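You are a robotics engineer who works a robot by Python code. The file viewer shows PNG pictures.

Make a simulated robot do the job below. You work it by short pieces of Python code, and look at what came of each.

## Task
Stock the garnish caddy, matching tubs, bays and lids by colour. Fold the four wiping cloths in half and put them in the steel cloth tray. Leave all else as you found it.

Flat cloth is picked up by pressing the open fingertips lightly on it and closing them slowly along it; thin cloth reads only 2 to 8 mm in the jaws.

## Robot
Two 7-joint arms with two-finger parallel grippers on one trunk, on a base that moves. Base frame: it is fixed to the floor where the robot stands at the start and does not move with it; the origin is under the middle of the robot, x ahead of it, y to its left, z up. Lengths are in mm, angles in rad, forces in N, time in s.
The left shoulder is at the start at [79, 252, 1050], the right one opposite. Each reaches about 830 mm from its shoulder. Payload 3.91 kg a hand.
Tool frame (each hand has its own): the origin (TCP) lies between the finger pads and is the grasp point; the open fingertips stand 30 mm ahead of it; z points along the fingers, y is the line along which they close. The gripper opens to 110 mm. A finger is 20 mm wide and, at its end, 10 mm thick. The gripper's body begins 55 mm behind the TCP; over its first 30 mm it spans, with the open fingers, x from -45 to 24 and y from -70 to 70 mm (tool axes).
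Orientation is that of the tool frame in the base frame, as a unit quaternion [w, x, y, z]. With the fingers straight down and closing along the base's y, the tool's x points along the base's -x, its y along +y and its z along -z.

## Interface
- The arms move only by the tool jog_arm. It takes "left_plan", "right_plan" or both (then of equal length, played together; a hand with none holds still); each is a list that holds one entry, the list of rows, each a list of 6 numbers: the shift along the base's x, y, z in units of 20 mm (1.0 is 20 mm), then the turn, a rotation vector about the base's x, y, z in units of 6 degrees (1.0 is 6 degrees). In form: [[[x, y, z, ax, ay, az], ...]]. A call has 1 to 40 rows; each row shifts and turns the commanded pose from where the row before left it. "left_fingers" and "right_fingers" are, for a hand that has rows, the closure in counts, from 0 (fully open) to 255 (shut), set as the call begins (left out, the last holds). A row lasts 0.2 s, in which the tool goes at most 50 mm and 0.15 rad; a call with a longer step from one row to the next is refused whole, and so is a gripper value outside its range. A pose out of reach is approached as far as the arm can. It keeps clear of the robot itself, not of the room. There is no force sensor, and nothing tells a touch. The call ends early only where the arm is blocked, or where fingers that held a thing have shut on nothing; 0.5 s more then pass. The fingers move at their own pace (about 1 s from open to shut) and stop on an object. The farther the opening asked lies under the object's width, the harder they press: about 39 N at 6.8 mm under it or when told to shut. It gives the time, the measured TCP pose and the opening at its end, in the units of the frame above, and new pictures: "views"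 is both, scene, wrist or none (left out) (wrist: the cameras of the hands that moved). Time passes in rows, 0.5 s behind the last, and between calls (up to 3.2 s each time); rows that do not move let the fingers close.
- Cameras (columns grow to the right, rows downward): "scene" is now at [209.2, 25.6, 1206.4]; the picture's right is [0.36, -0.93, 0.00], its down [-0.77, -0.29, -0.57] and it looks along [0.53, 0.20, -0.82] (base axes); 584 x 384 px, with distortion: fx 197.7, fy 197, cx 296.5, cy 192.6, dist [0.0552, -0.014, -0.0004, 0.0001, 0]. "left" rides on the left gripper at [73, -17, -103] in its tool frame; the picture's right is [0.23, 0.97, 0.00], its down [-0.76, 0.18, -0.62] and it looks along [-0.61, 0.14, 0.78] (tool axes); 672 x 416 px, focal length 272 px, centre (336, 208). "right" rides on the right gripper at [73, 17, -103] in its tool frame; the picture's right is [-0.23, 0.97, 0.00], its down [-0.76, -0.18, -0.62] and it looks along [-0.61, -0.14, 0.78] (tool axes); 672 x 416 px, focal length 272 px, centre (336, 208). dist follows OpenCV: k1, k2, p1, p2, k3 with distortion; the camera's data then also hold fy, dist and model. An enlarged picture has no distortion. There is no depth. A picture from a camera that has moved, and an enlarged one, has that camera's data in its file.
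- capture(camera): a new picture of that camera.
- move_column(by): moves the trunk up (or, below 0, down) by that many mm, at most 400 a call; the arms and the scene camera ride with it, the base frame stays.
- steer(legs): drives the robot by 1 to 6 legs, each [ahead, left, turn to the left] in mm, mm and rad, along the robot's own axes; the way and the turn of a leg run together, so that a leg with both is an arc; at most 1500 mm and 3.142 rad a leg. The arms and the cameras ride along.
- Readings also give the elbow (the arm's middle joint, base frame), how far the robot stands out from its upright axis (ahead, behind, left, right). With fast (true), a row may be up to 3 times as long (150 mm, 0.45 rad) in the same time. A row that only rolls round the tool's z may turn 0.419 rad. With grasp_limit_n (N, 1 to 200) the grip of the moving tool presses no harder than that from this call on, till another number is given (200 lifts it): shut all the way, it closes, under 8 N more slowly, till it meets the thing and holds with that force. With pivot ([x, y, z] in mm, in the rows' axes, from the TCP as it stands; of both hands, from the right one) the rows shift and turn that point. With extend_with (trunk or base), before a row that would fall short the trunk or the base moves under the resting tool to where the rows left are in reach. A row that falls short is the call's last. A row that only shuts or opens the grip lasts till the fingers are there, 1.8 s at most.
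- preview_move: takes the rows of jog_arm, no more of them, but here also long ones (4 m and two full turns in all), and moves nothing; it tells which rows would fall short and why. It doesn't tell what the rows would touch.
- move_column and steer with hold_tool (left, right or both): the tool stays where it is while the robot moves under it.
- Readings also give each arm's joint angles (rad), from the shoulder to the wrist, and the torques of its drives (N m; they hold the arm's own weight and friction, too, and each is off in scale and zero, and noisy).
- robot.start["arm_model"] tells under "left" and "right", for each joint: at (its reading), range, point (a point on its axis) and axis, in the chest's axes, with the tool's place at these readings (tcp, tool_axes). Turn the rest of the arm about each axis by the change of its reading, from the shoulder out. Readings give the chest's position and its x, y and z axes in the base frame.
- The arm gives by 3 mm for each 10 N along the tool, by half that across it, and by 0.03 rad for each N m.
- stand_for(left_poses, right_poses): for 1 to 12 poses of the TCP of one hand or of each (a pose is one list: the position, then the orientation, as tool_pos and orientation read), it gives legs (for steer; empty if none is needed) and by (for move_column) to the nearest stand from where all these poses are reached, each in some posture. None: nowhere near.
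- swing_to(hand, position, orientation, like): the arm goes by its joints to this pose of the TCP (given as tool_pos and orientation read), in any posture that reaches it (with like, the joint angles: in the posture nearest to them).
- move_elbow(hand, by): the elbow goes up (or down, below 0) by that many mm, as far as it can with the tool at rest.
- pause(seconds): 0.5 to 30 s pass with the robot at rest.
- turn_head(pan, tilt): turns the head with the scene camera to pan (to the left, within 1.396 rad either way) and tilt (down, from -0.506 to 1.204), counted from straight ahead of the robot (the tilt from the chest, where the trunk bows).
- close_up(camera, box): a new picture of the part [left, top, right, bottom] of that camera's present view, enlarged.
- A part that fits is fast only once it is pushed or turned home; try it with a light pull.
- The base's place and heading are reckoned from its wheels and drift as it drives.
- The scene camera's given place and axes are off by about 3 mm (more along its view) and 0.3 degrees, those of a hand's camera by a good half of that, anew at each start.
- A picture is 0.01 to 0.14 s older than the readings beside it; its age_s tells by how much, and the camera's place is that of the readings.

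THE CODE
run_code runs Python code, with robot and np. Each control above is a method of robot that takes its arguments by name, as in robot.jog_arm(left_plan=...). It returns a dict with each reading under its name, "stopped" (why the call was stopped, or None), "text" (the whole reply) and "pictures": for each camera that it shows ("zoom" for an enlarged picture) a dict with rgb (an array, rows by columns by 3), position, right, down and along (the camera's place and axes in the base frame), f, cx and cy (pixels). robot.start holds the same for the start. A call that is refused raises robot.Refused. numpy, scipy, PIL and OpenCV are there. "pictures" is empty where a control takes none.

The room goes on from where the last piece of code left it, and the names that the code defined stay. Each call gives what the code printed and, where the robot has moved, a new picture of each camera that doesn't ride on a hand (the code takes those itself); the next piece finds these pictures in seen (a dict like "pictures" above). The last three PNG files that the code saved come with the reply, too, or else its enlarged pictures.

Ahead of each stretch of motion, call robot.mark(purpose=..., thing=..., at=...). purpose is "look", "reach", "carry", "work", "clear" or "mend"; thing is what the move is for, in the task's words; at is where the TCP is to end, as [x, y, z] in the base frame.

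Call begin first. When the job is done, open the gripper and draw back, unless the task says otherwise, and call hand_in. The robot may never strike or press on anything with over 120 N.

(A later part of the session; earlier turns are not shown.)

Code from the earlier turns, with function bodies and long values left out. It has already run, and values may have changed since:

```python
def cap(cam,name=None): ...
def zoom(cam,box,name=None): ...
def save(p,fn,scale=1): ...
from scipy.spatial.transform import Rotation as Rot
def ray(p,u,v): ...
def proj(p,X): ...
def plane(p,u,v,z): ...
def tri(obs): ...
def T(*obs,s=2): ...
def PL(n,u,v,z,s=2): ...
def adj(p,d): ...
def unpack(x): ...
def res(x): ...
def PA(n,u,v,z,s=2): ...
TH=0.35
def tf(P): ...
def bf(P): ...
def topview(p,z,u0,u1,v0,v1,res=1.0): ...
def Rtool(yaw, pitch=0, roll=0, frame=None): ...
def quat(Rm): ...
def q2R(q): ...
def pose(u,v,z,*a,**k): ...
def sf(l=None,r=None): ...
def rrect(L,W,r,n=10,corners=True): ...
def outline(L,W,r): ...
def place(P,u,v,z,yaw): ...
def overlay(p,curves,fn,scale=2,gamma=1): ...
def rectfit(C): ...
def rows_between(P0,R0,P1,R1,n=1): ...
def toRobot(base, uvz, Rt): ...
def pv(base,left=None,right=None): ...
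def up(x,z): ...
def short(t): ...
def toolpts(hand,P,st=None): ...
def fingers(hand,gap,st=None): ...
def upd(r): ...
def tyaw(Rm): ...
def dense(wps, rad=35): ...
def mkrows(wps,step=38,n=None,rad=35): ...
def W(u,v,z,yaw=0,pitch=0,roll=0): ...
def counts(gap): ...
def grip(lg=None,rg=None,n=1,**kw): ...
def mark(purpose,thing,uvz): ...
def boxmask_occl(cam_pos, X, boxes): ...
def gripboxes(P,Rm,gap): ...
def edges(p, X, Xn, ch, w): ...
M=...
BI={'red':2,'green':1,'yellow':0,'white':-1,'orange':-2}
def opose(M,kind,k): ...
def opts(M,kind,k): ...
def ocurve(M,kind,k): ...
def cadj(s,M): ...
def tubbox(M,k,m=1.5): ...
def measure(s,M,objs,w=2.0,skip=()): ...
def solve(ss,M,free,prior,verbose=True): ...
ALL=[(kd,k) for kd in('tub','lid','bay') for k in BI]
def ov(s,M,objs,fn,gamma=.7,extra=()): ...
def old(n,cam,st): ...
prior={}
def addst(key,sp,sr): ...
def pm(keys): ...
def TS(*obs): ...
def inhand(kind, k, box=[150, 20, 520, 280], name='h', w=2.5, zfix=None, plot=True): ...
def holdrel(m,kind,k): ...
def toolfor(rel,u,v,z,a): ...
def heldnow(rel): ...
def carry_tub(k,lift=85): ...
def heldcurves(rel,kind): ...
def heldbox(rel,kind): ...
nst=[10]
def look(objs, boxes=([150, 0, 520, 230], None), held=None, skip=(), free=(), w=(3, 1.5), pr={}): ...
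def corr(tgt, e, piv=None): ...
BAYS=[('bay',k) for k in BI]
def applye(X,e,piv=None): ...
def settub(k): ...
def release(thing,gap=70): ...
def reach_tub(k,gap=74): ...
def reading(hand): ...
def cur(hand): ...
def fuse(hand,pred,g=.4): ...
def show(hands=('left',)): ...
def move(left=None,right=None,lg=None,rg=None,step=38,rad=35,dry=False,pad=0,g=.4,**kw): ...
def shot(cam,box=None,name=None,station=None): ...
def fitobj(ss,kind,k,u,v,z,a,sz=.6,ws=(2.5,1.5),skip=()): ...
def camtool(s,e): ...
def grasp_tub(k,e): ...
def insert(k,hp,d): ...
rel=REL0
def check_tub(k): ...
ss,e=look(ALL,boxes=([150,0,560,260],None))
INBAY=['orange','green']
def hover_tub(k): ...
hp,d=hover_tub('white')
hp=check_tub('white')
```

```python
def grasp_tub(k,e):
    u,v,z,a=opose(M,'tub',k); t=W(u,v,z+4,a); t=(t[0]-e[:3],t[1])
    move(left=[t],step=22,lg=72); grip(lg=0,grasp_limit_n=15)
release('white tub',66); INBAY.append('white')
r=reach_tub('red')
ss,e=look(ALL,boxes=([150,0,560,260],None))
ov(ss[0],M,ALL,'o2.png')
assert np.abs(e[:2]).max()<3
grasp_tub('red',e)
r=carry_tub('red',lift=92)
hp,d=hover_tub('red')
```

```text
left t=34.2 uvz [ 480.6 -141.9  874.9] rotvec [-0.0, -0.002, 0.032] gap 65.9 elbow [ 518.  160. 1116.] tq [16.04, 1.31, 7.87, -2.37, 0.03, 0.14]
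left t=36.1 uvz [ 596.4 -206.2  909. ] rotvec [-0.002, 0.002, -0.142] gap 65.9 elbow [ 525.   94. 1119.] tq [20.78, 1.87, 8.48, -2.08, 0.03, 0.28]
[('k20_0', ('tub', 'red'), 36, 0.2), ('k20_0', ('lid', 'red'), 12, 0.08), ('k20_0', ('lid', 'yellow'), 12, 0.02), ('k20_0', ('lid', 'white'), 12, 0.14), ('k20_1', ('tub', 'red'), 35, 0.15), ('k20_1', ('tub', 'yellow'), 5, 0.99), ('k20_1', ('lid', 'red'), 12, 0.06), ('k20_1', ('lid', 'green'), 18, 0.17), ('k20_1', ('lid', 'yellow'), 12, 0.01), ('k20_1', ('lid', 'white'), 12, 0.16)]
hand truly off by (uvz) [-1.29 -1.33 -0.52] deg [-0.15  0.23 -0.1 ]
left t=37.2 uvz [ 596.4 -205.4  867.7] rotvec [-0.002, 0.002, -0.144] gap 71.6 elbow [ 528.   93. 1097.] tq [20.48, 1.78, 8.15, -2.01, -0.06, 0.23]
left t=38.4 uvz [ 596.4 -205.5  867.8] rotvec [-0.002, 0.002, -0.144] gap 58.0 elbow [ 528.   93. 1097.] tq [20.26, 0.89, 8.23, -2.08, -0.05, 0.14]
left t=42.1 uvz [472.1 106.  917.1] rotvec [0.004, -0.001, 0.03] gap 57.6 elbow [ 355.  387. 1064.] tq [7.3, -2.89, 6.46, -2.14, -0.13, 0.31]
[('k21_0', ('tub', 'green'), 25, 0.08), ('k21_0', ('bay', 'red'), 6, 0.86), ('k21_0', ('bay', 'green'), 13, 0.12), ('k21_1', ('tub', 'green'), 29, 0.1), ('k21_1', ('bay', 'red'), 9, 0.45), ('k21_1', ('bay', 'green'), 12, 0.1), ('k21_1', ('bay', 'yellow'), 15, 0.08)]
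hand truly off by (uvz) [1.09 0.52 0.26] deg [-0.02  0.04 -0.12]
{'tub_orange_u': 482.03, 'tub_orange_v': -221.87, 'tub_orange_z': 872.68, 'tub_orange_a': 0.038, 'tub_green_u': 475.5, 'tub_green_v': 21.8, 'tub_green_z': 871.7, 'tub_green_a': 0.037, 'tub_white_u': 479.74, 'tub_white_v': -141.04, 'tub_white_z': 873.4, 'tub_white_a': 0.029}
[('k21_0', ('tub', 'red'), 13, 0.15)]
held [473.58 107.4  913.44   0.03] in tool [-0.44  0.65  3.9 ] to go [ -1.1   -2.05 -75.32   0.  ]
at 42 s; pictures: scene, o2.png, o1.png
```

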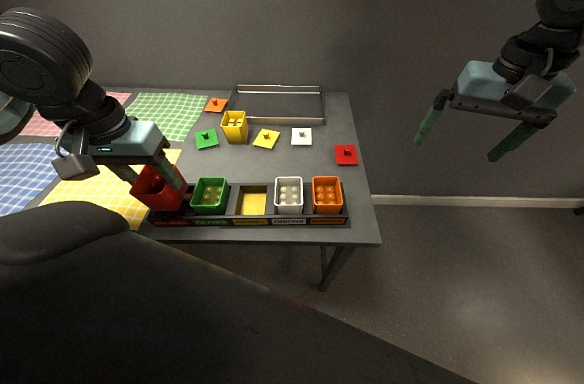

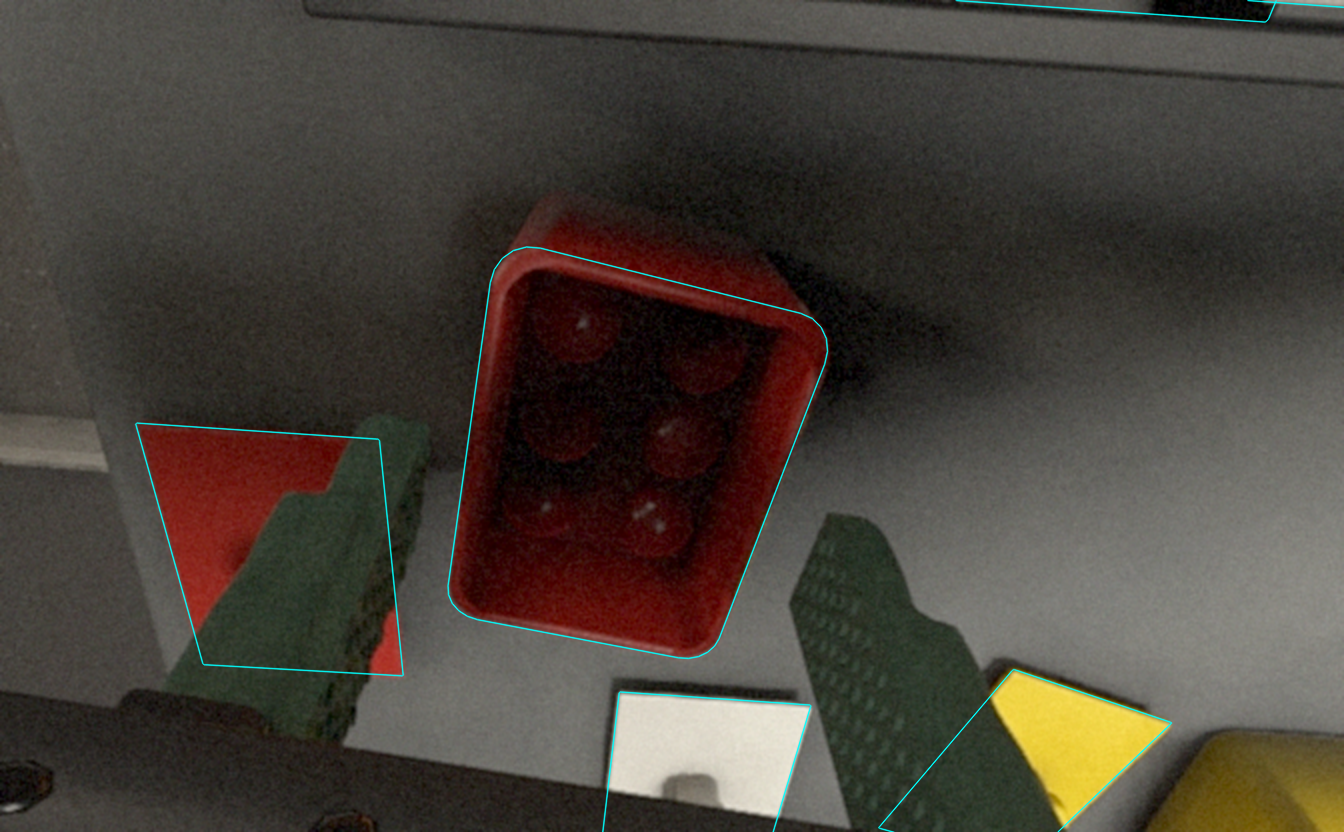

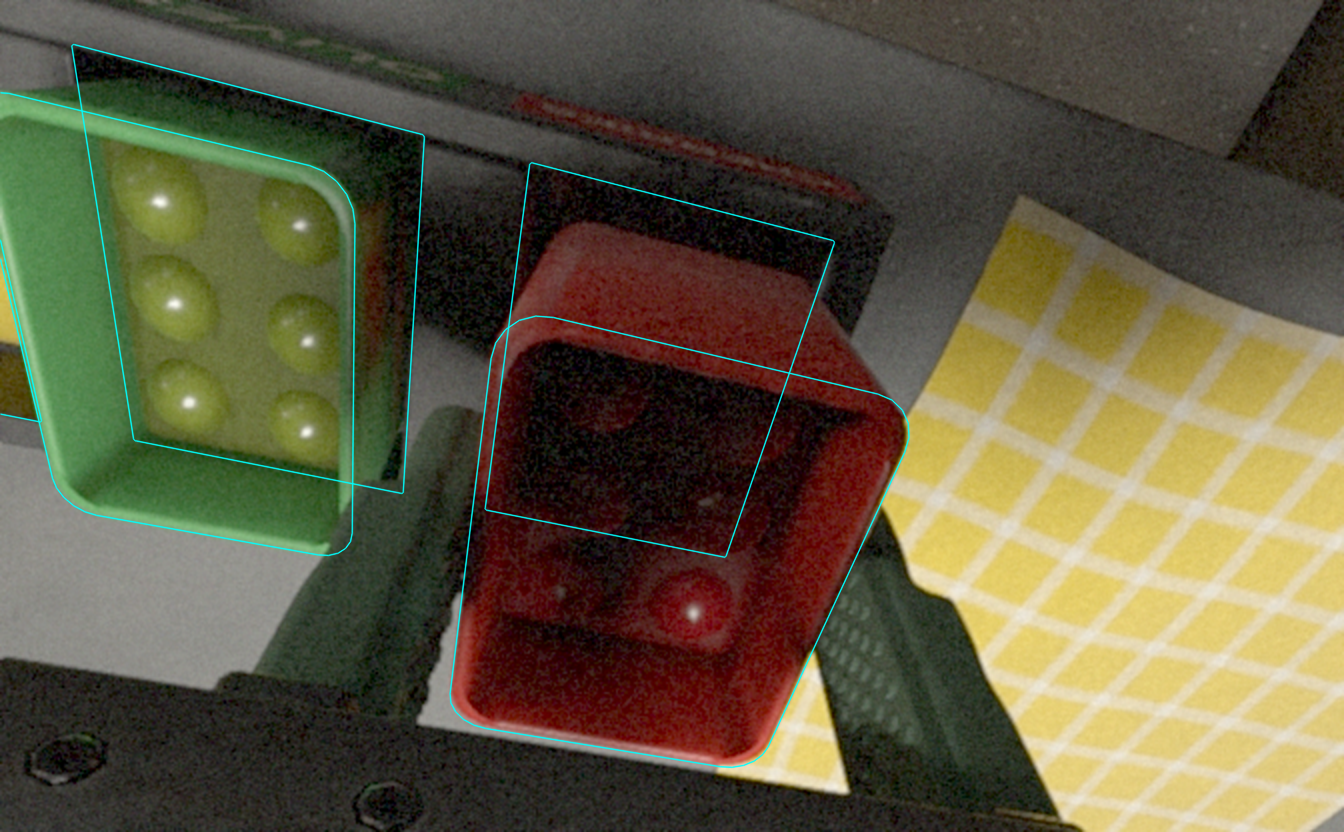

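```python
RIMB=873.7
insert('red',hp,d)
hp=check_tub('red')
```

```text
left t=43.9 uvz [470.8 103.4 878. ] rotvec [0.004, -0.001, 0.03] gap 57.6 elbow [ 354.  388. 1057.] tq [7.03, -1.77, 6.7, -1.52, -0.1, 0.34]
[('k22_0', ('tub', 'green'), 8, 0.21), ('k22_0', ('bay', 'red'), 5, 0.39), ('k22_0', ('bay', 'green'), 10, 0.19), ('k22_1', ('tub', 'green'), 20, 0.12), ('k22_1', ('bay', 'red'), 9, 0.85), ('k22_1', ('bay', 'green'), 11, 0.1), ('k22_1', ('bay', 'yellow'), 9, 0.06)]
hand truly off by (uvz) [1.3  0.61 0.  ] deg [-0.01 -0.01 -0.12]
[('k22_0', ('tub', 'red'), 13, 0.13)]
tub [472.38 105.21 873.96   0.04] bay [472.48 105.35 838.12   0.03]
at 44 s; pictures: scene, o2.png
```

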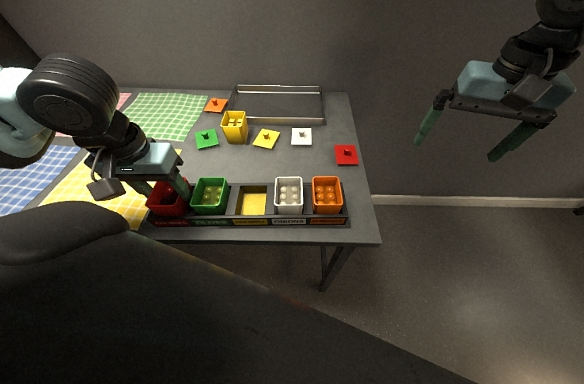

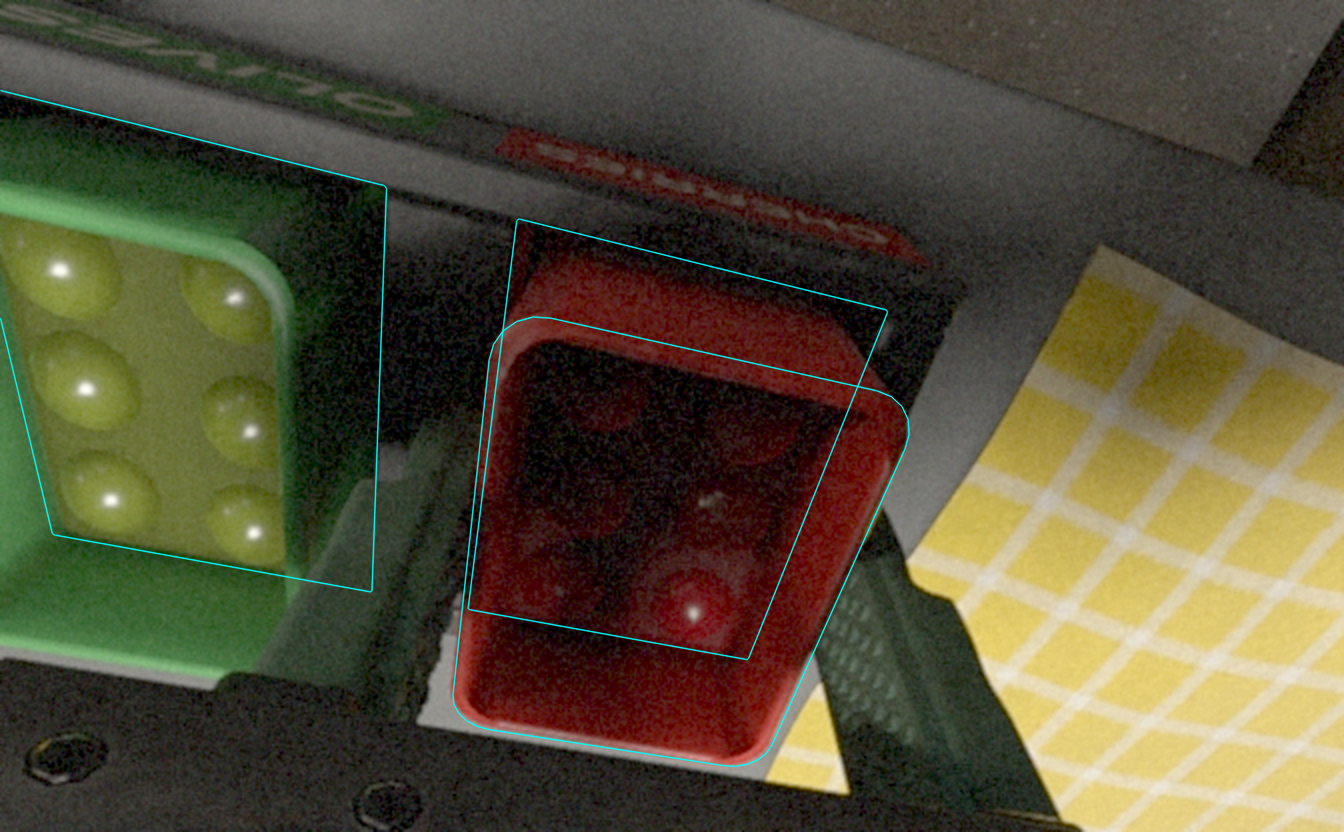

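```python
release('red tub',66); INBAY.append('red')
r=reach_tub('yellow')
ss,e=look(ALL,boxes=([150,0,560,260],None)); Sy=ss
ov(ss[0],M,ALL,'o2.png')
assert np.abs(e[:2]).max()<3
grasp_tub('yellow',e)
r=carry_tub('yellow',lift=86)
hp,d=hover_tub('yellow')
```

```text
left t=44.4 uvz [470.9 103.5 877.6] rotvec [0.004, -0.001, 0.03] gap 65.9 elbow [ 354.  388. 1057.] tq [6.63, -2.16, 6.29, -1.37, -0.04, 0.19]
left t=47.1 uvz [731.3  25.5 909.4] rotvec [-0.002, 0.0, 0.006] gap 65.9 elbow [ 499.  229. 1100.] tq [19.13, -0.35, 8.25, -1.86, 0.0, 0.13]
[('k23_0', ('tub', 'yellow'), 36, 0.09), ('k23_0', ('lid', 'green'), 34, 0.1), ('k23_0', ('lid', 'yellow'), 31, 0.1), ('k23_1', ('tub', 'yellow'), 35, 0.22), ('k23_1', ('lid', 'green'), 34, 0.17), ('k23_1', ('lid', 'yellow'), 31, 0.12), ('k23_1', ('lid', 'white'), 20, 0.23)]
hand truly off by (uvz) [ 1.1  -1.3   0.29] deg [-0.39  0.04  0.29]
left t=48.3 uvz [730.   27.5 867.7] rotvec [-0.002, -0.002, 0.004] gap 71.6 elbow [ 500.  231. 1086.] tq [19.08, -0.11, 8.4, -1.85, -0.09, 0.11]
left t=49.4 uvz [730.   27.3 867.6] rotvec [-0.002, -0.002, 0.004] gap 57.6 elbow [ 500.  231. 1086.] tq [19.21, -0.26, 7.58, -1.89, -0.11, 0.22]
left t=52.5 uvz [477.  -59.8 917.4] rotvec [-0.004, -0.001, 0.03] gap 57.6 elbow [ 483.  250. 1126.] tq [13.46, -0.25, 7.4, -2.44, -0.15, 0.25]
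[('k24_0', ('tub', 'red'), 8, 0.33), ('k24_0', ('tub', 'green'), 12, 0.07), ('k24_0', ('tub', 'white'), 25, 0.05), ('k24_0', ('bay', 'green'), 9, 0.37), ('k24_0', ('bay', 'yellow'), 9, 0.09), ('k24_0', ('bay', 'white'), 14, 0.28), ('k24_1', ('tub', 'red'), 21, 0.22), ('k24_1', ('tub', 'green'), 14, 0.2), ('k24_1', ('tub', 'white'), 28, 0.14), ('k24_1', ('tub', 'orange'), 19, 0.06), ('k24_1', ('bay', 'red'), 9, 0.31), ('k24_1', ('bay', 'green'), 10, 0.25), ('k24_1', ('bay', 'yellow'), 9, 0.18), ('k24_1', ('bay', 'white'), 12, 0.56)]
hand truly off by (uvz) [0.14 1.41 0.06] deg [-0.05  0.01  0.03]
{'tub_orange_u': 482.42, 'tub_orange_v': -220.61, 'tub_orange_z': 872.04, 'tub_orange_a': 0.038, 'tub_green_u': 475.13, 'tub_green_v': 22.93, 'tub_green_z': 873.14, 'tub_green_a': 0.037, 'tub_white_u': 480.0, 'tub_white_v': -140.81, 'tub_white_z': 872.15, 'tub_white_a': 0.033, 'tub_red_u': 472.49, 'tub_red_v': 105.46, 'tub_red_z': 873.43, 'tub_red_a': 0.026}
[('k24_0', ('tub', 'yellow'), 16, 0.09)]
held [477.7  -57.14 913.95   0.04] in tool [-0.74  0.66  3.61] to go [ -0.38  -1.77 -75.83  -0.01]
at 52 s; pictures: scene, o2.png, o1.png
```

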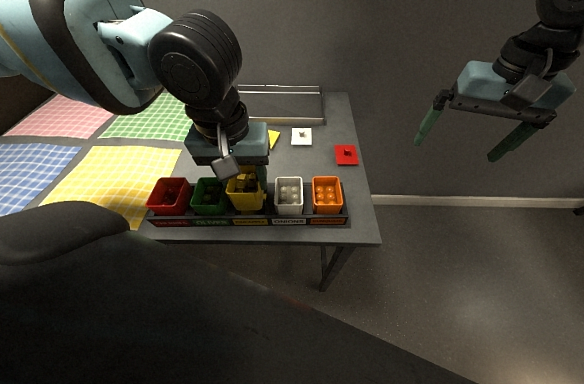

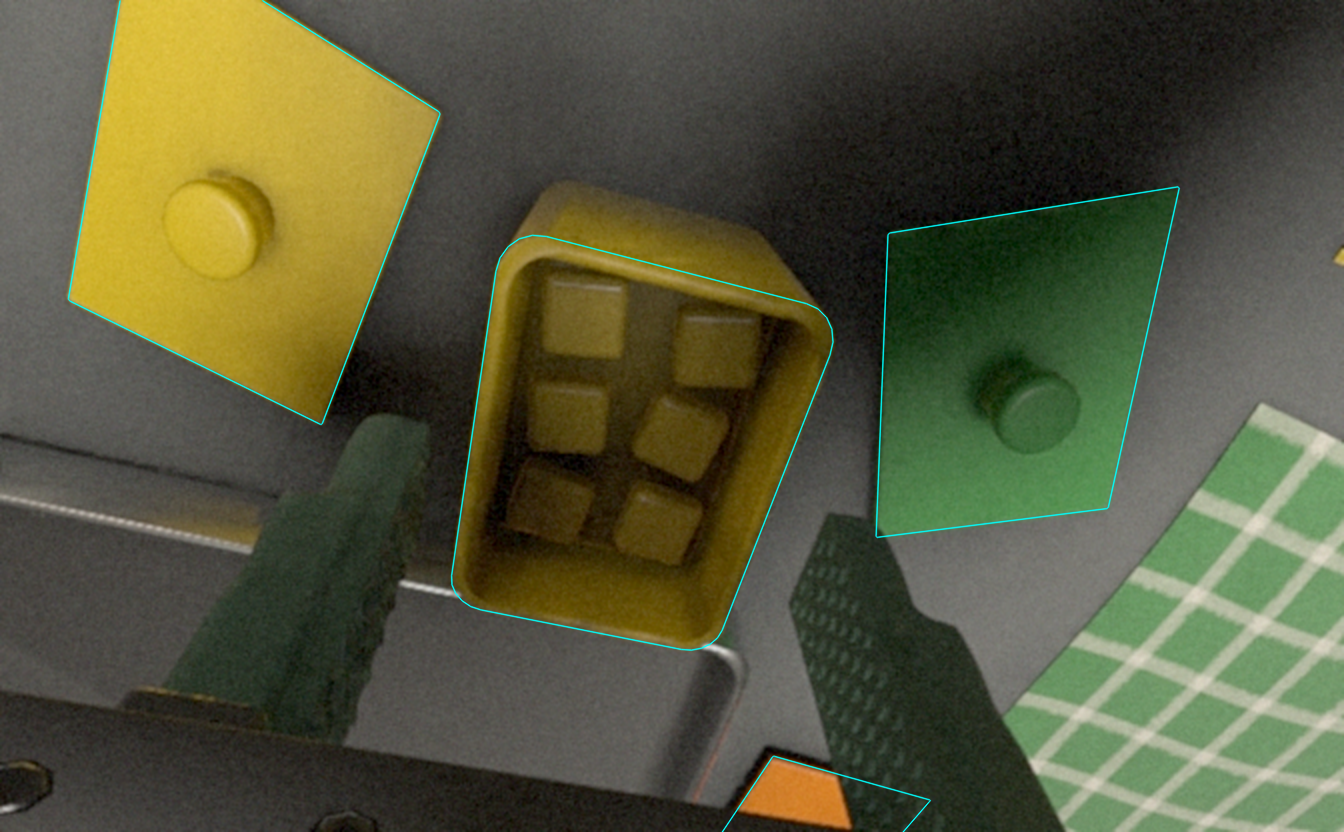

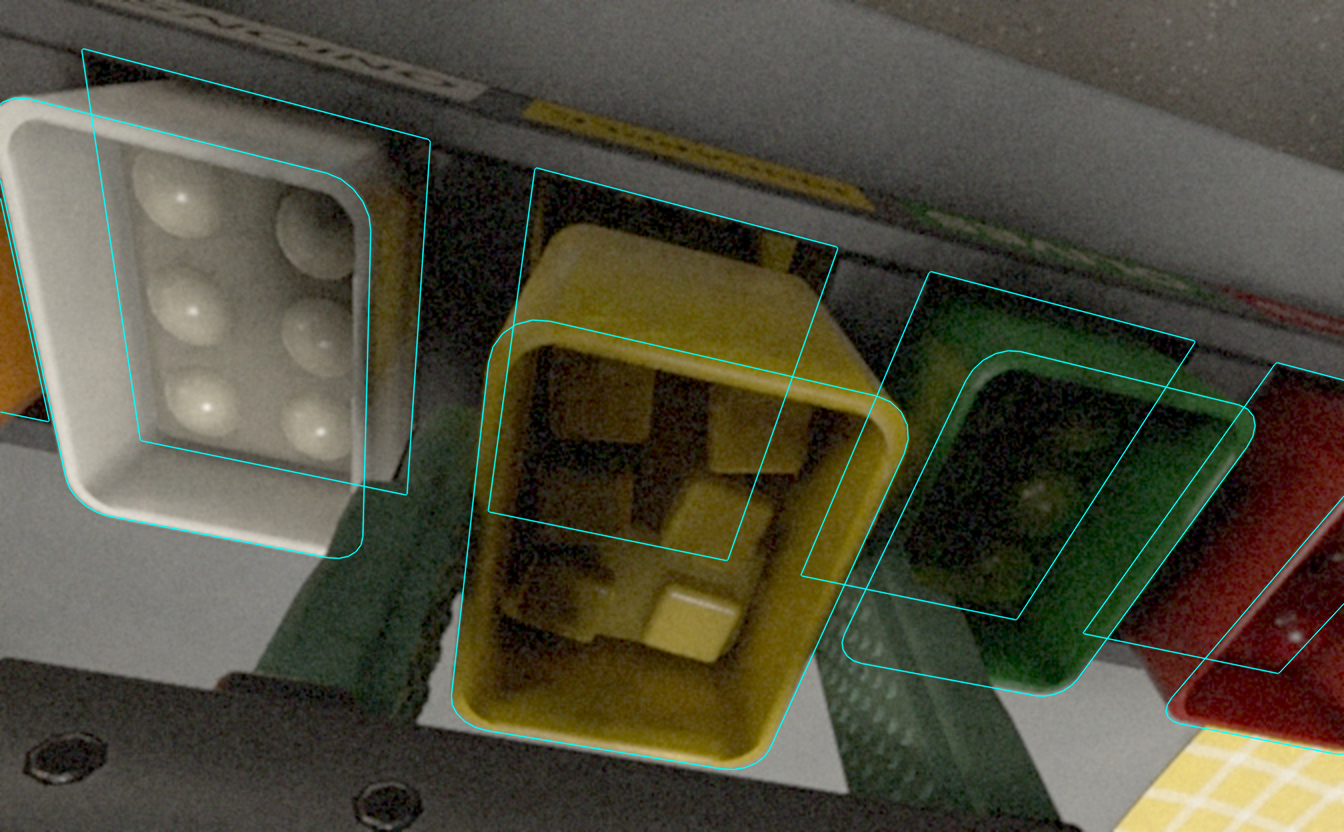

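```python
d[3]*=.5
insert('yellow',hp,d)
hp=check_tub('yellow')
# knob size from the close views
q=cadj(Sy[0],M)
print([tf(plane(q,u/2,v/2,825.3)).round(1) for u,v in [(163,225),(261,232),(212,180),(216,279)]], opose(M,'lid','yellow'))
zz=shot('scene',[280,115,330,150],'kn'); 
u,v,z,a=opose(M,'lid','white'); circ=lambda r:np.c_[r*np.cos(np.linspace(0,2*np.pi,40)),r*np.sin(np.linspace(0,2*np.pi,40))]
ov(zz,M,[('lid','white')],'o1.png',extra=[place(circ(9),u,v,825.3,0),place(circ(7),u,v,z,0),place(outline(67,51,1),u,v,798,a)])
```

```text
left t=54.3 uvz [477.1 -61.  876.5] rotvec [-0.004, -0.001, 0.03] gap 57.6 elbow [ 490.  246. 1106.] tq [14.2, -0.29, 7.56, -1.67, -0.08, 0.26]
[('k25_0', ('tub', 'green'), 10, 0.1), ('k25_0', ('tub', 'white'), 8, 0.1), ('k25_0', ('bay', 'green'), 10, 0.12), ('k25_0', ('bay', 'yellow'), 9, 0.04), ('k25_0', ('bay', 'white'), 11, 0.14), ('k25_1', ('tub', 'red'), 9, 0.12), ('k25_1', ('tub', 'green'), 14, 0.12), ('k25_1', ('tub', 'white'), 21, 0.12), ('k25_1', ('tub', 'orange'), 9, 0.15), ('k25_1', ('bay', 'red'), 9, 0.21), ('k25_1', ('bay', 'green'), 10, 0.23), ('k25_1', ('bay', 'yellow'), 9, 0.04), ('k25_1', ('bay', 'white'), 9, 0.77)]
hand truly off by (uvz) [0.17 1.08 0.85] deg [-0.07 -0.02  0.09]
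[('k25_0', ('tub', 'yellow'), 15, 0.06)]
tub [477.79 -58.88 873.98   0.04] bay [477.32 -58.91 838.12   0.03]
[array([719.3, -71.7, 825.3]), array([715.9, -52.8, 825.3]), array([708.8, -61.9, 825.3]), array([727.3, -61.9, 825.3])] (np.float64(718.2146806477078), np.float64(-62.37157674212162), np.float64(807.1745573771136), np.float64(-0.278528446620092))
at 54 s; pictures: scene, o2.png, o1.png
```

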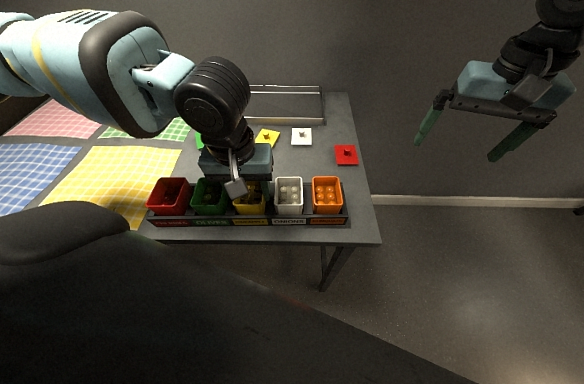

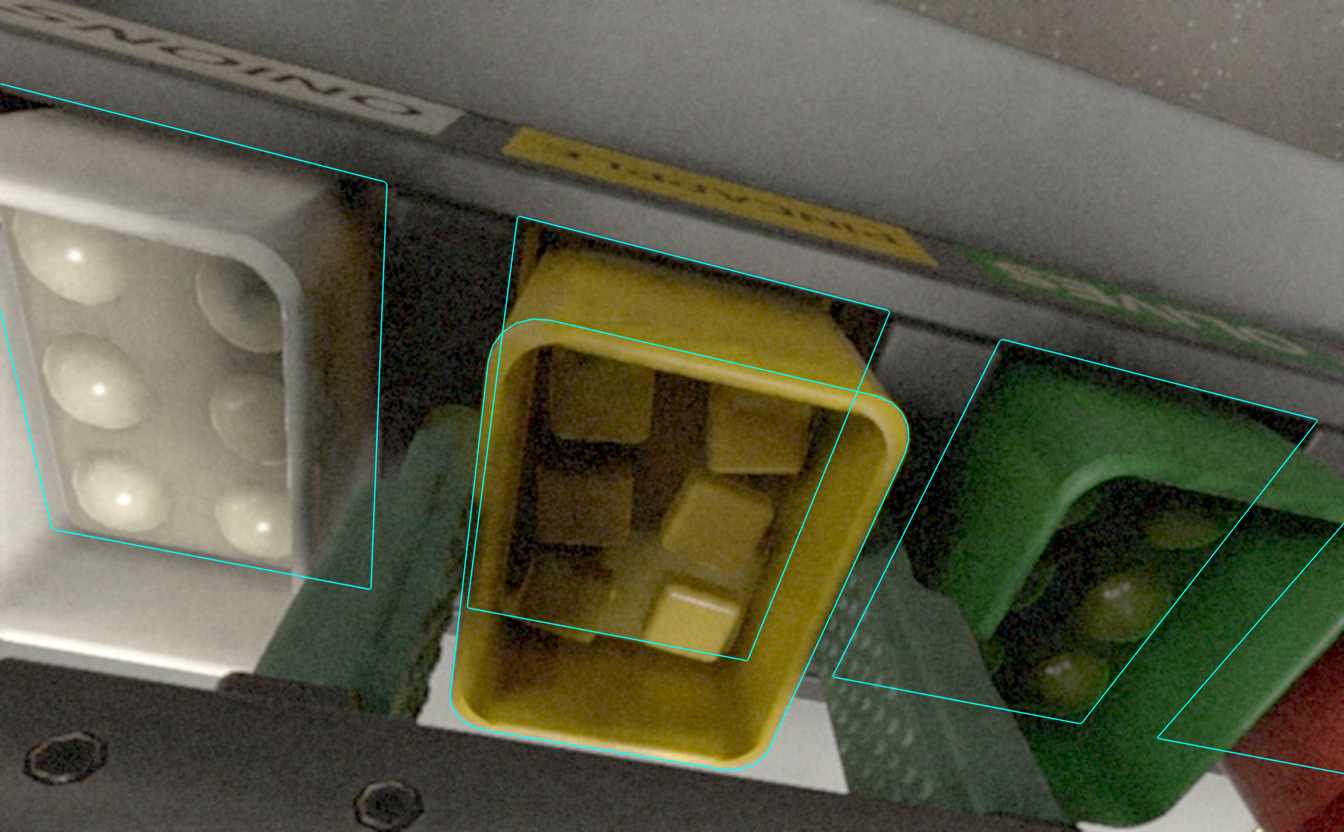

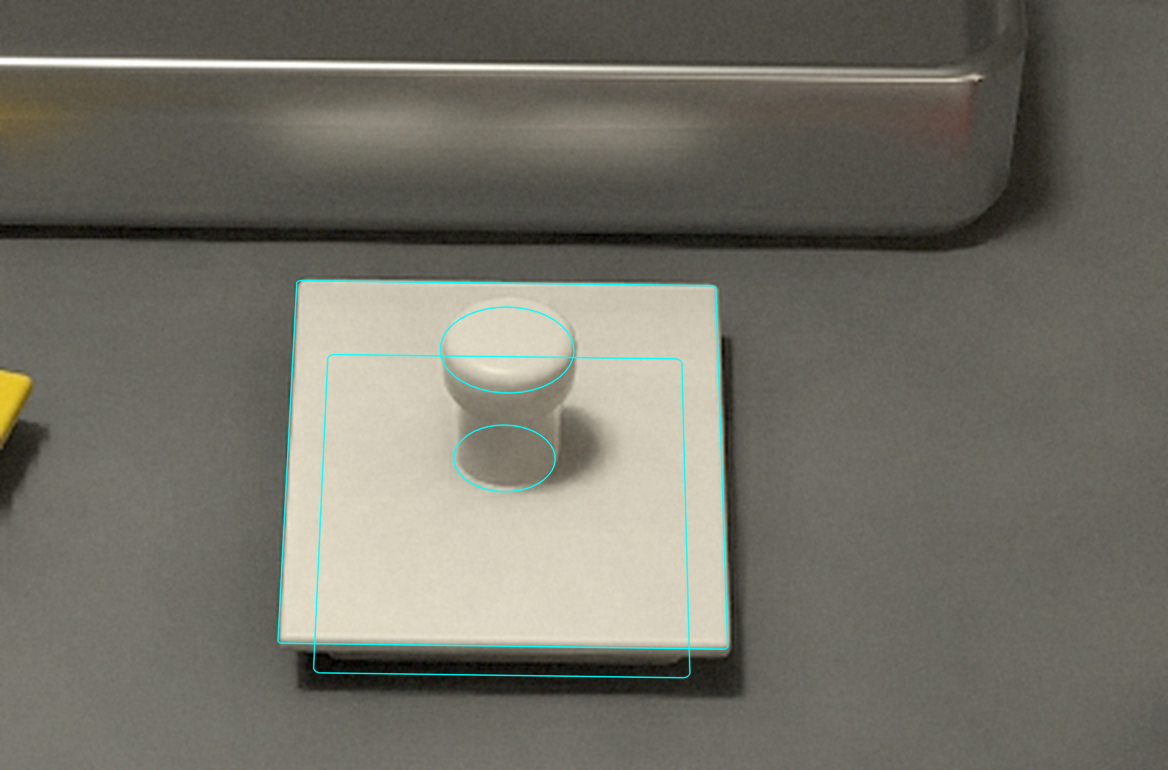

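```python
release('yellow tub',66); INBAY.append('yellow')
LIDG=34.3
def reach_lid(k,lean=0,zt=None,lg=None):
    u,v,z,a=opose(M,'lid',k); P,Rm=cur('left'); mark('reach',k+' lid',[u,v,z+LIDG]); t=lidtool(k,lean,32); zt=zt or P[2]+42
    f=t[0][:2]+(P[:2]-t[0][:2])*min(.5,70/np.linalg.norm(P[:2]-t[0][:2]))
    return move(left=[(np.r_[P[:2],zt],Rm),(np.r_[f,zt-8],t[1]),t],rad=25,lg=lg)
def lidtool(k,lean=0,dz=0):
    u,v,z,a=opose(M,'lid',k); Rt=Rot.from_euler('z',a+TH).as_matrix()@Rtool(0,lean,frame=0)
    tip=bf([u,v,z+LIDG-30+dz])
    if lean: tip=tip+np.array([0,0,10*np.sin(lean)])+ (Rt[:,2]*[1,1,0])*10
    return tip-30*Rt[:,2],Rt
r=reach_lid('yellow',zt=930)
ss,e=look(ALL,boxes=([150,0,560,260],None))
ov(ss[0],M,ALL,'o2.png')
Sc=[shot('scene',[135,160,255,230],'c1','ks1'),shot('scene',[235,160,355,230],'c2','ks1')]
fr=['tub_%s_%s'%(j,c) for j in INBAY for c in'uvza']; pr={f:(M[f],{'u':1,'v':1,'z':.7,'a':.02}[f[-1]]) for f in fr}
pm(fr); m=dict(M)
for w in(2,1.2):
    for s in Sc: measure(s,m,[('tub',k) for k in BI]+BAYS,w)
    det=solve(Sc,m,fr+['ks1%d'%i for i in range(6)],{**prior,**pr})
print(det); print({f:round(float(m[f]),3) for f in fr}); ov(Sc[0],m,ALL,'o1.png'); ov(Sc[1],m,ALL,'o3.png')
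```

```text
left t=55.1 uvz [477.1 -61.1 877. ] rotvec [-0.004, -0.001, 0.03] gap 65.9 elbow [ 490.  245. 1106.] tq [14.57, -0.72, 7.23, -1.73, -0.06, 0.19]
left t=57.5 uvz [718.7 -62.9 873.3] rotvec [0.004, -0.001, -0.282] gap 65.9 elbow [ 520.  172. 1088.] tq [21.17, 0.97, 7.87, -1.64, -0.15, 0.27]
[('k26_0', ('lid', 'yellow'), 36, 0.08), ('k26_0', ('lid', 'white'), 15, 0.07), ('k26_0', ('lid', 'orange'), 5, 0.33), ('k26_1', ('lid', 'green'), 25, 0.11), ('k26_1', ('lid', 'yellow'), 36, 0.12), ('k26_1', ('lid', 'white'), 21, 0.04), ('k26_1', ('lid', 'orange'), 11, 0.25)]
hand truly off by (uvz) [-0.6  -1.85 -0.17] deg [-0.18  0.27  0.04]
{'tub_orange_u': 482.42, 'tub_orange_v': -220.61, 'tub_orange_z': 872.04, 'tub_orange_a': 0.038, 'tub_green_u': 475.13, 'tub_green_v': 22.93, 'tub_green_z': 873.14, 'tub_green_a': 0.037, 'tub_white_u': 480.0, 'tub_white_v': -140.81, 'tub_white_z': 872.15, 'tub_white_a': 0.033, 'tub_red_u': 472.49, 'tub_red_v': 105.46, 'tub_red_z': 873.43, 'tub_red_a': 0.026, 'tub_yellow_u': 477.32, 'tub_yellow_v': -58.91, 'tub_yellow_z': 873.7, 'tub_yellow_a': 0.029}
[('c1', ('tub', 'red'), 36, 0.17), ('c1', ('tub', 'green'), 36, 0.15), ('c1', ('tub', 'yellow'), 23, 0.05), ('c1', ('bay', 'red'), 11, 0.06), ('c1', ('bay', 'green'), 18, 0.03), ('c1', ('bay', 'yellow'), 6, 0.02), ('c2', ('tub', 'yellow'), 30, 0.11), ('c2', ('tub', 'white'), 36, 0.14), ('c2', ('tub', 'orange'), 36, 0.09), ('c2', ('bay', 'yellow'), 9, 0.05), ('c2', ('bay', 'white'), 9, 0.17), ('c2', ('bay', 'orange'), 9, 0.06)]
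{'tub_orange_u': 482.019, 'tub_orange_v': -220.691, 'tub_orange_z': 872.22, 'tub_orange_a': 0.033, 'tub_green_u': 475.329, 'tub_green_v': 22.999, 'tub_green_z': 872.672, 'tub_green_a': 0.04, 'tub_white_u': 479.925, 'tub_white_v': -141.286, 'tub_white_z': 872.162, 'tub_white_a': 0.033, 'tub_red_u': 472.464, 'tub_red_v': 105.507, 'tub_red_z': 873.101, 'tub_red_a': 0.019, 'tub_yellow_u': 477.284, 'tub_yellow_v': -60.271, 'tub_yellow_z': 873.289, 'tub_yellow_a': 0.034}
at 58 s; pictures: scene, o2.png, o1.png, o3.png
```

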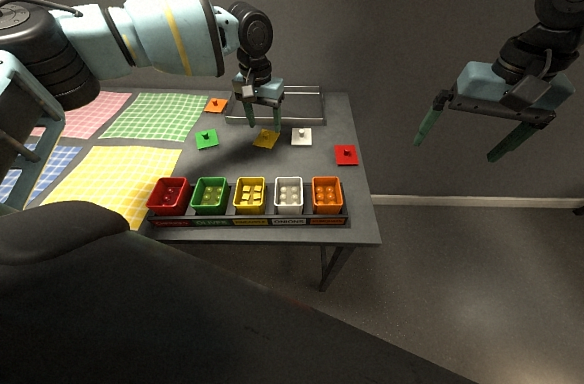

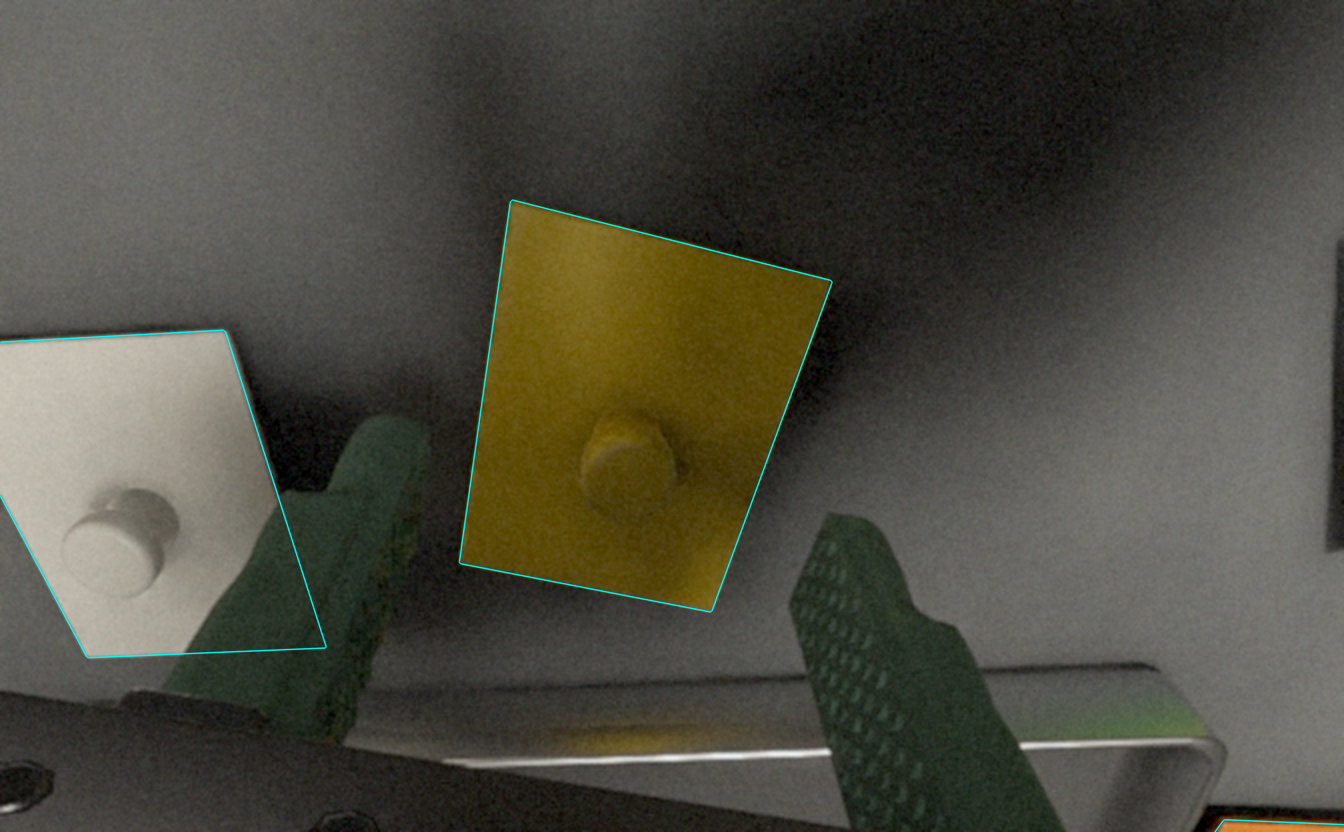

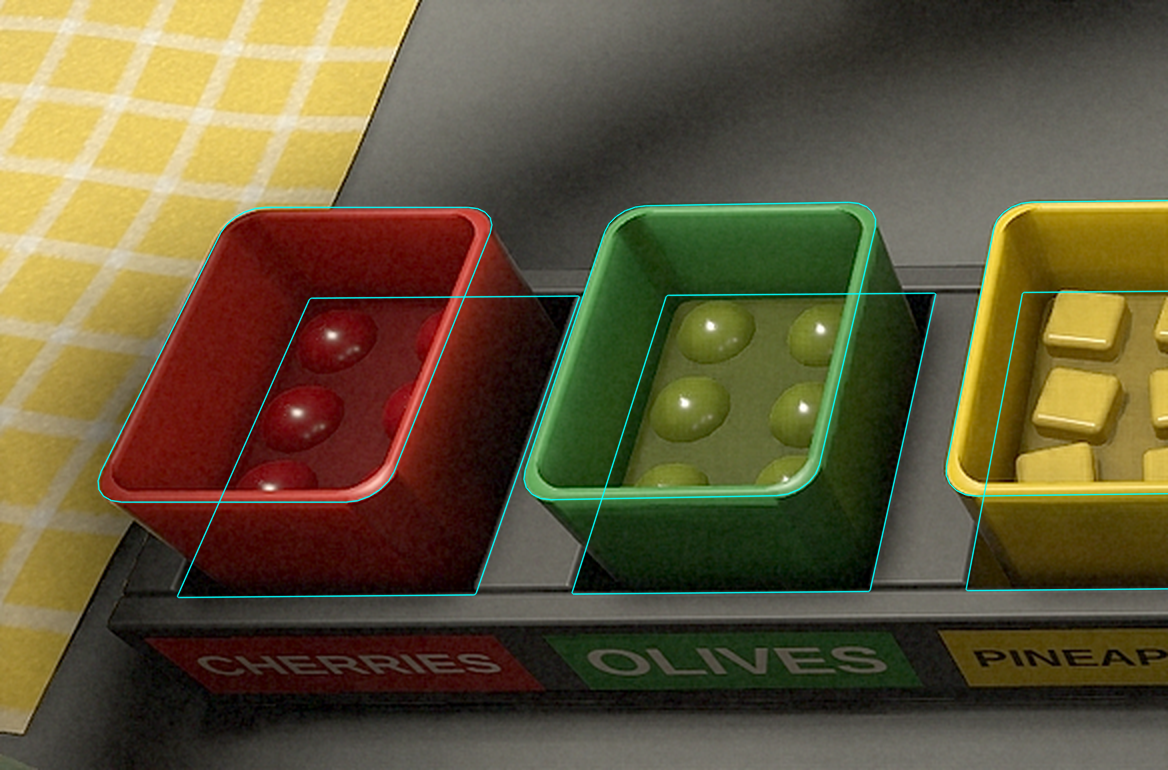

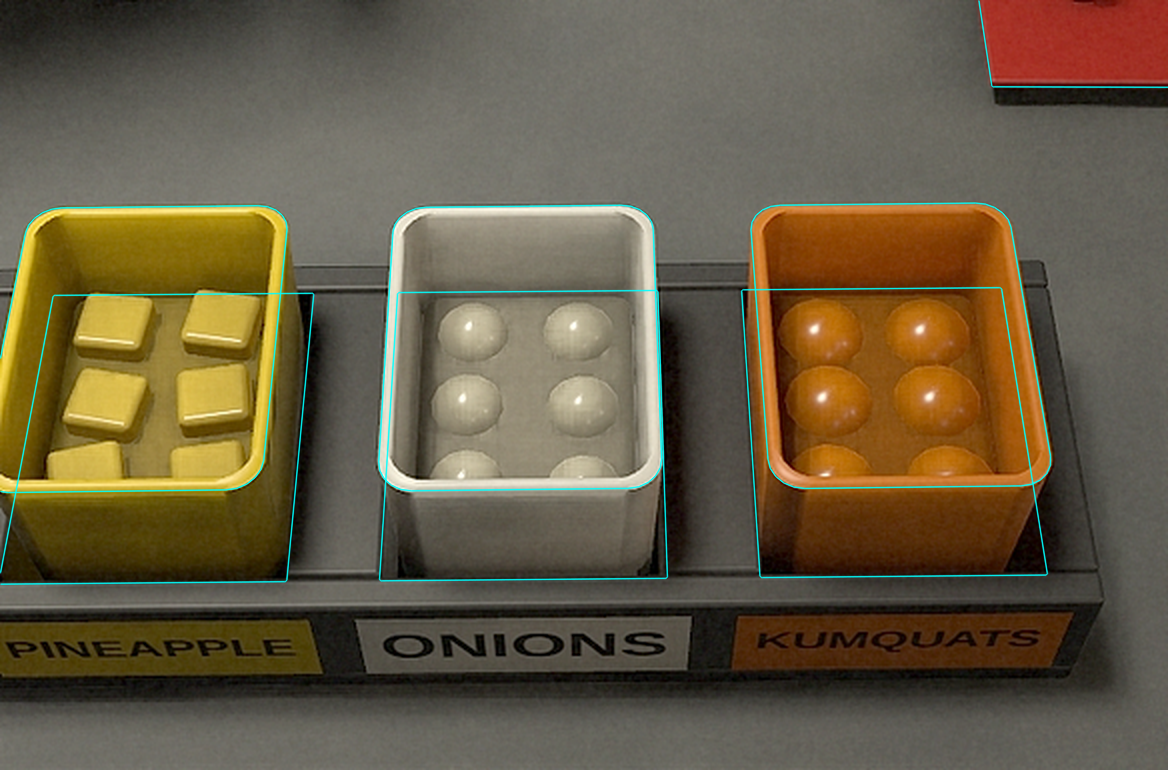

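```python
for f in fr: M[f]=m[f]
def grasp_lid(k,e,lean=0):
    t=lidtool(k,lean); t=(t[0]-e[:3]-t[1][:,1]*.6,t[1])
    move(left=[t],step=18,lg=36); grip(lg=0,grasp_limit_n=15)
    s=shot('left',[170,0,500,240],'g',"k%d_"%nst[0]); hp,m=fitobj([s],'lid',k,*opose(M,'lid',k),sz=.7)
    P,Rm=camtool(s,e); Ro=Rot.from_euler('z',hp[3]+TH).as_matrix()
    Rest=cur('left')[1]
    rel=(Rm.T@(bf(hp[:3])-P),Rest.T@Ro); print('lid',hp.round(3),'in tool',rel[0].round(2)); ov(s,m,[('lid',k)],'o2.png',gamma=.6); return rel
PLT=2.8
def carry_lid(k,zt=918):
    u,v,z,a=opose(M,'tub',k); P,Rm=cur('left'); tgt=toolfor(rel,u,v,z+PLT+17,a); mark('carry',k+' lid',tf(tgt[0])-[0,0,17])
    dz=zt-(z+PLT+17); top=tgt[0]+[0,0,dz]; dd=np.linalg.norm(top[:2]-P[:2]); f=top[:2]+(P[:2]-top[:2])*min(.8,115/dd)
    from scipy.spatial.transform import Slerp
    Rf=Slerp([0,1],Rot.from_matrix([Rm,tgt[1]]))(1-min(.8,115/dd)).as_matrix()
    return move(left=[(P+[0,0,50],Rm),(np.r_[f,top[2]],Rf),(top,tgt[1]),tgt],rad=25,step=36)
LIDDED=[]
def hover_lid(k,box=[150,0,540,270]):
    objs=BAYS+[('tub',j) for j in BI if j not in LIDDED]+[('lid',j) for j in LIDDED]
    ss,e=look(objs,boxes=(box,None),held='lid',w=(3,1.5,1.2))
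    P,Rm=camtool(ss[0],e); c=tf(P+Rm@rel[0]); hp,m=fitobj(ss[:1],'lid',k,*c,heldnow(rel)[1][2],sz=.5)
    b=np.array(opose(M,'tub',k)); d=b-hp; print('held',hp.round(3),'in tool',(Rm.T@(bf(hp[:3])-P)).round(2),'to go',d.round(3))
    ov(ss[0],m,[('lid',k),('tub',k)]+[o for o in objs if o[0]!='bay'],'o1.png',gamma=.55); return hp,d
rel=grasp_lid('yellow',e)
r=carry_lid('yellow',zt=905)
hp,d=hover_lid('yellow')
```

```text
left t=58.8 uvz [718.3 -61.1 841.2] rotvec [0.004, -0.001, -0.276] gap 41.8 elbow [ 522.  172. 1073.] tq [20.82, 1.02, 7.92, -1.92, -0.04, 0.2]
left t=60.3 uvz [718.4 -60.9 841.6] rotvec [0.004, -0.001, -0.276] gap 16.6 elbow [ 521.  173. 1072.] tq [20.83, 0.69, 7.78, -2.08, -0.07, 0.23]
[('g', ('lid', 'yellow'), 19, 0.06)]
lid [717.61 -61.98 807.43  -0.28] in tool [ 0.04  0.63 34.3 ]
left t=63.0 uvz [477.3 -60.2 927.3] rotvec [0.002, -0.002, 0.037] gap 16.6 elbow [ 482.  248. 1132.] tq [13.2, -0.13, 7.13, -2.79, -0.05, 0.26]
[('k27_0', ('bay', 'green'), 15, 0.36), ('k27_0', ('bay', 'yellow'), 9, 0.15), ('k27_0', ('bay', 'white'), 11, 0.18), ('k27_0', ('tub', 'red'), 11, 0.33), ('k27_0', ('tub', 'green'), 18, 0.26), ('k27_0', ('tub', 'white'), 36, 0.07), ('k27_1', ('bay', 'red'), 9, 0.44), ('k27_1', ('bay', 'green'), 16, 0.6), ('k27_1', ('bay', 'yellow'), 9, 0.21), ('k27_1', ('bay', 'white'), 18, 0.67), ('k27_1', ('tub', 'red'), 22, 0.32), ('k27_1', ('tub', 'green'), 18, 0.19), ('k27_1', ('tub', 'white'), 36, 0.16), ('k27_1', ('tub', 'orange'), 20, 0.21)]
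hand truly off by (uvz) [-0.43  0.68  0.45] deg [ 0.04 -0.03  0.02]
[('k27_0', ('lid', 'yellow'), 19, 0.08)]
held [476.75 -58.48 893.65   0.03] in tool [ 0.06  0.56 34.14] to go [  0.54  -1.79 -20.36   0.  ]
at 63 s; pictures: scene, o2.png, o1.png
```

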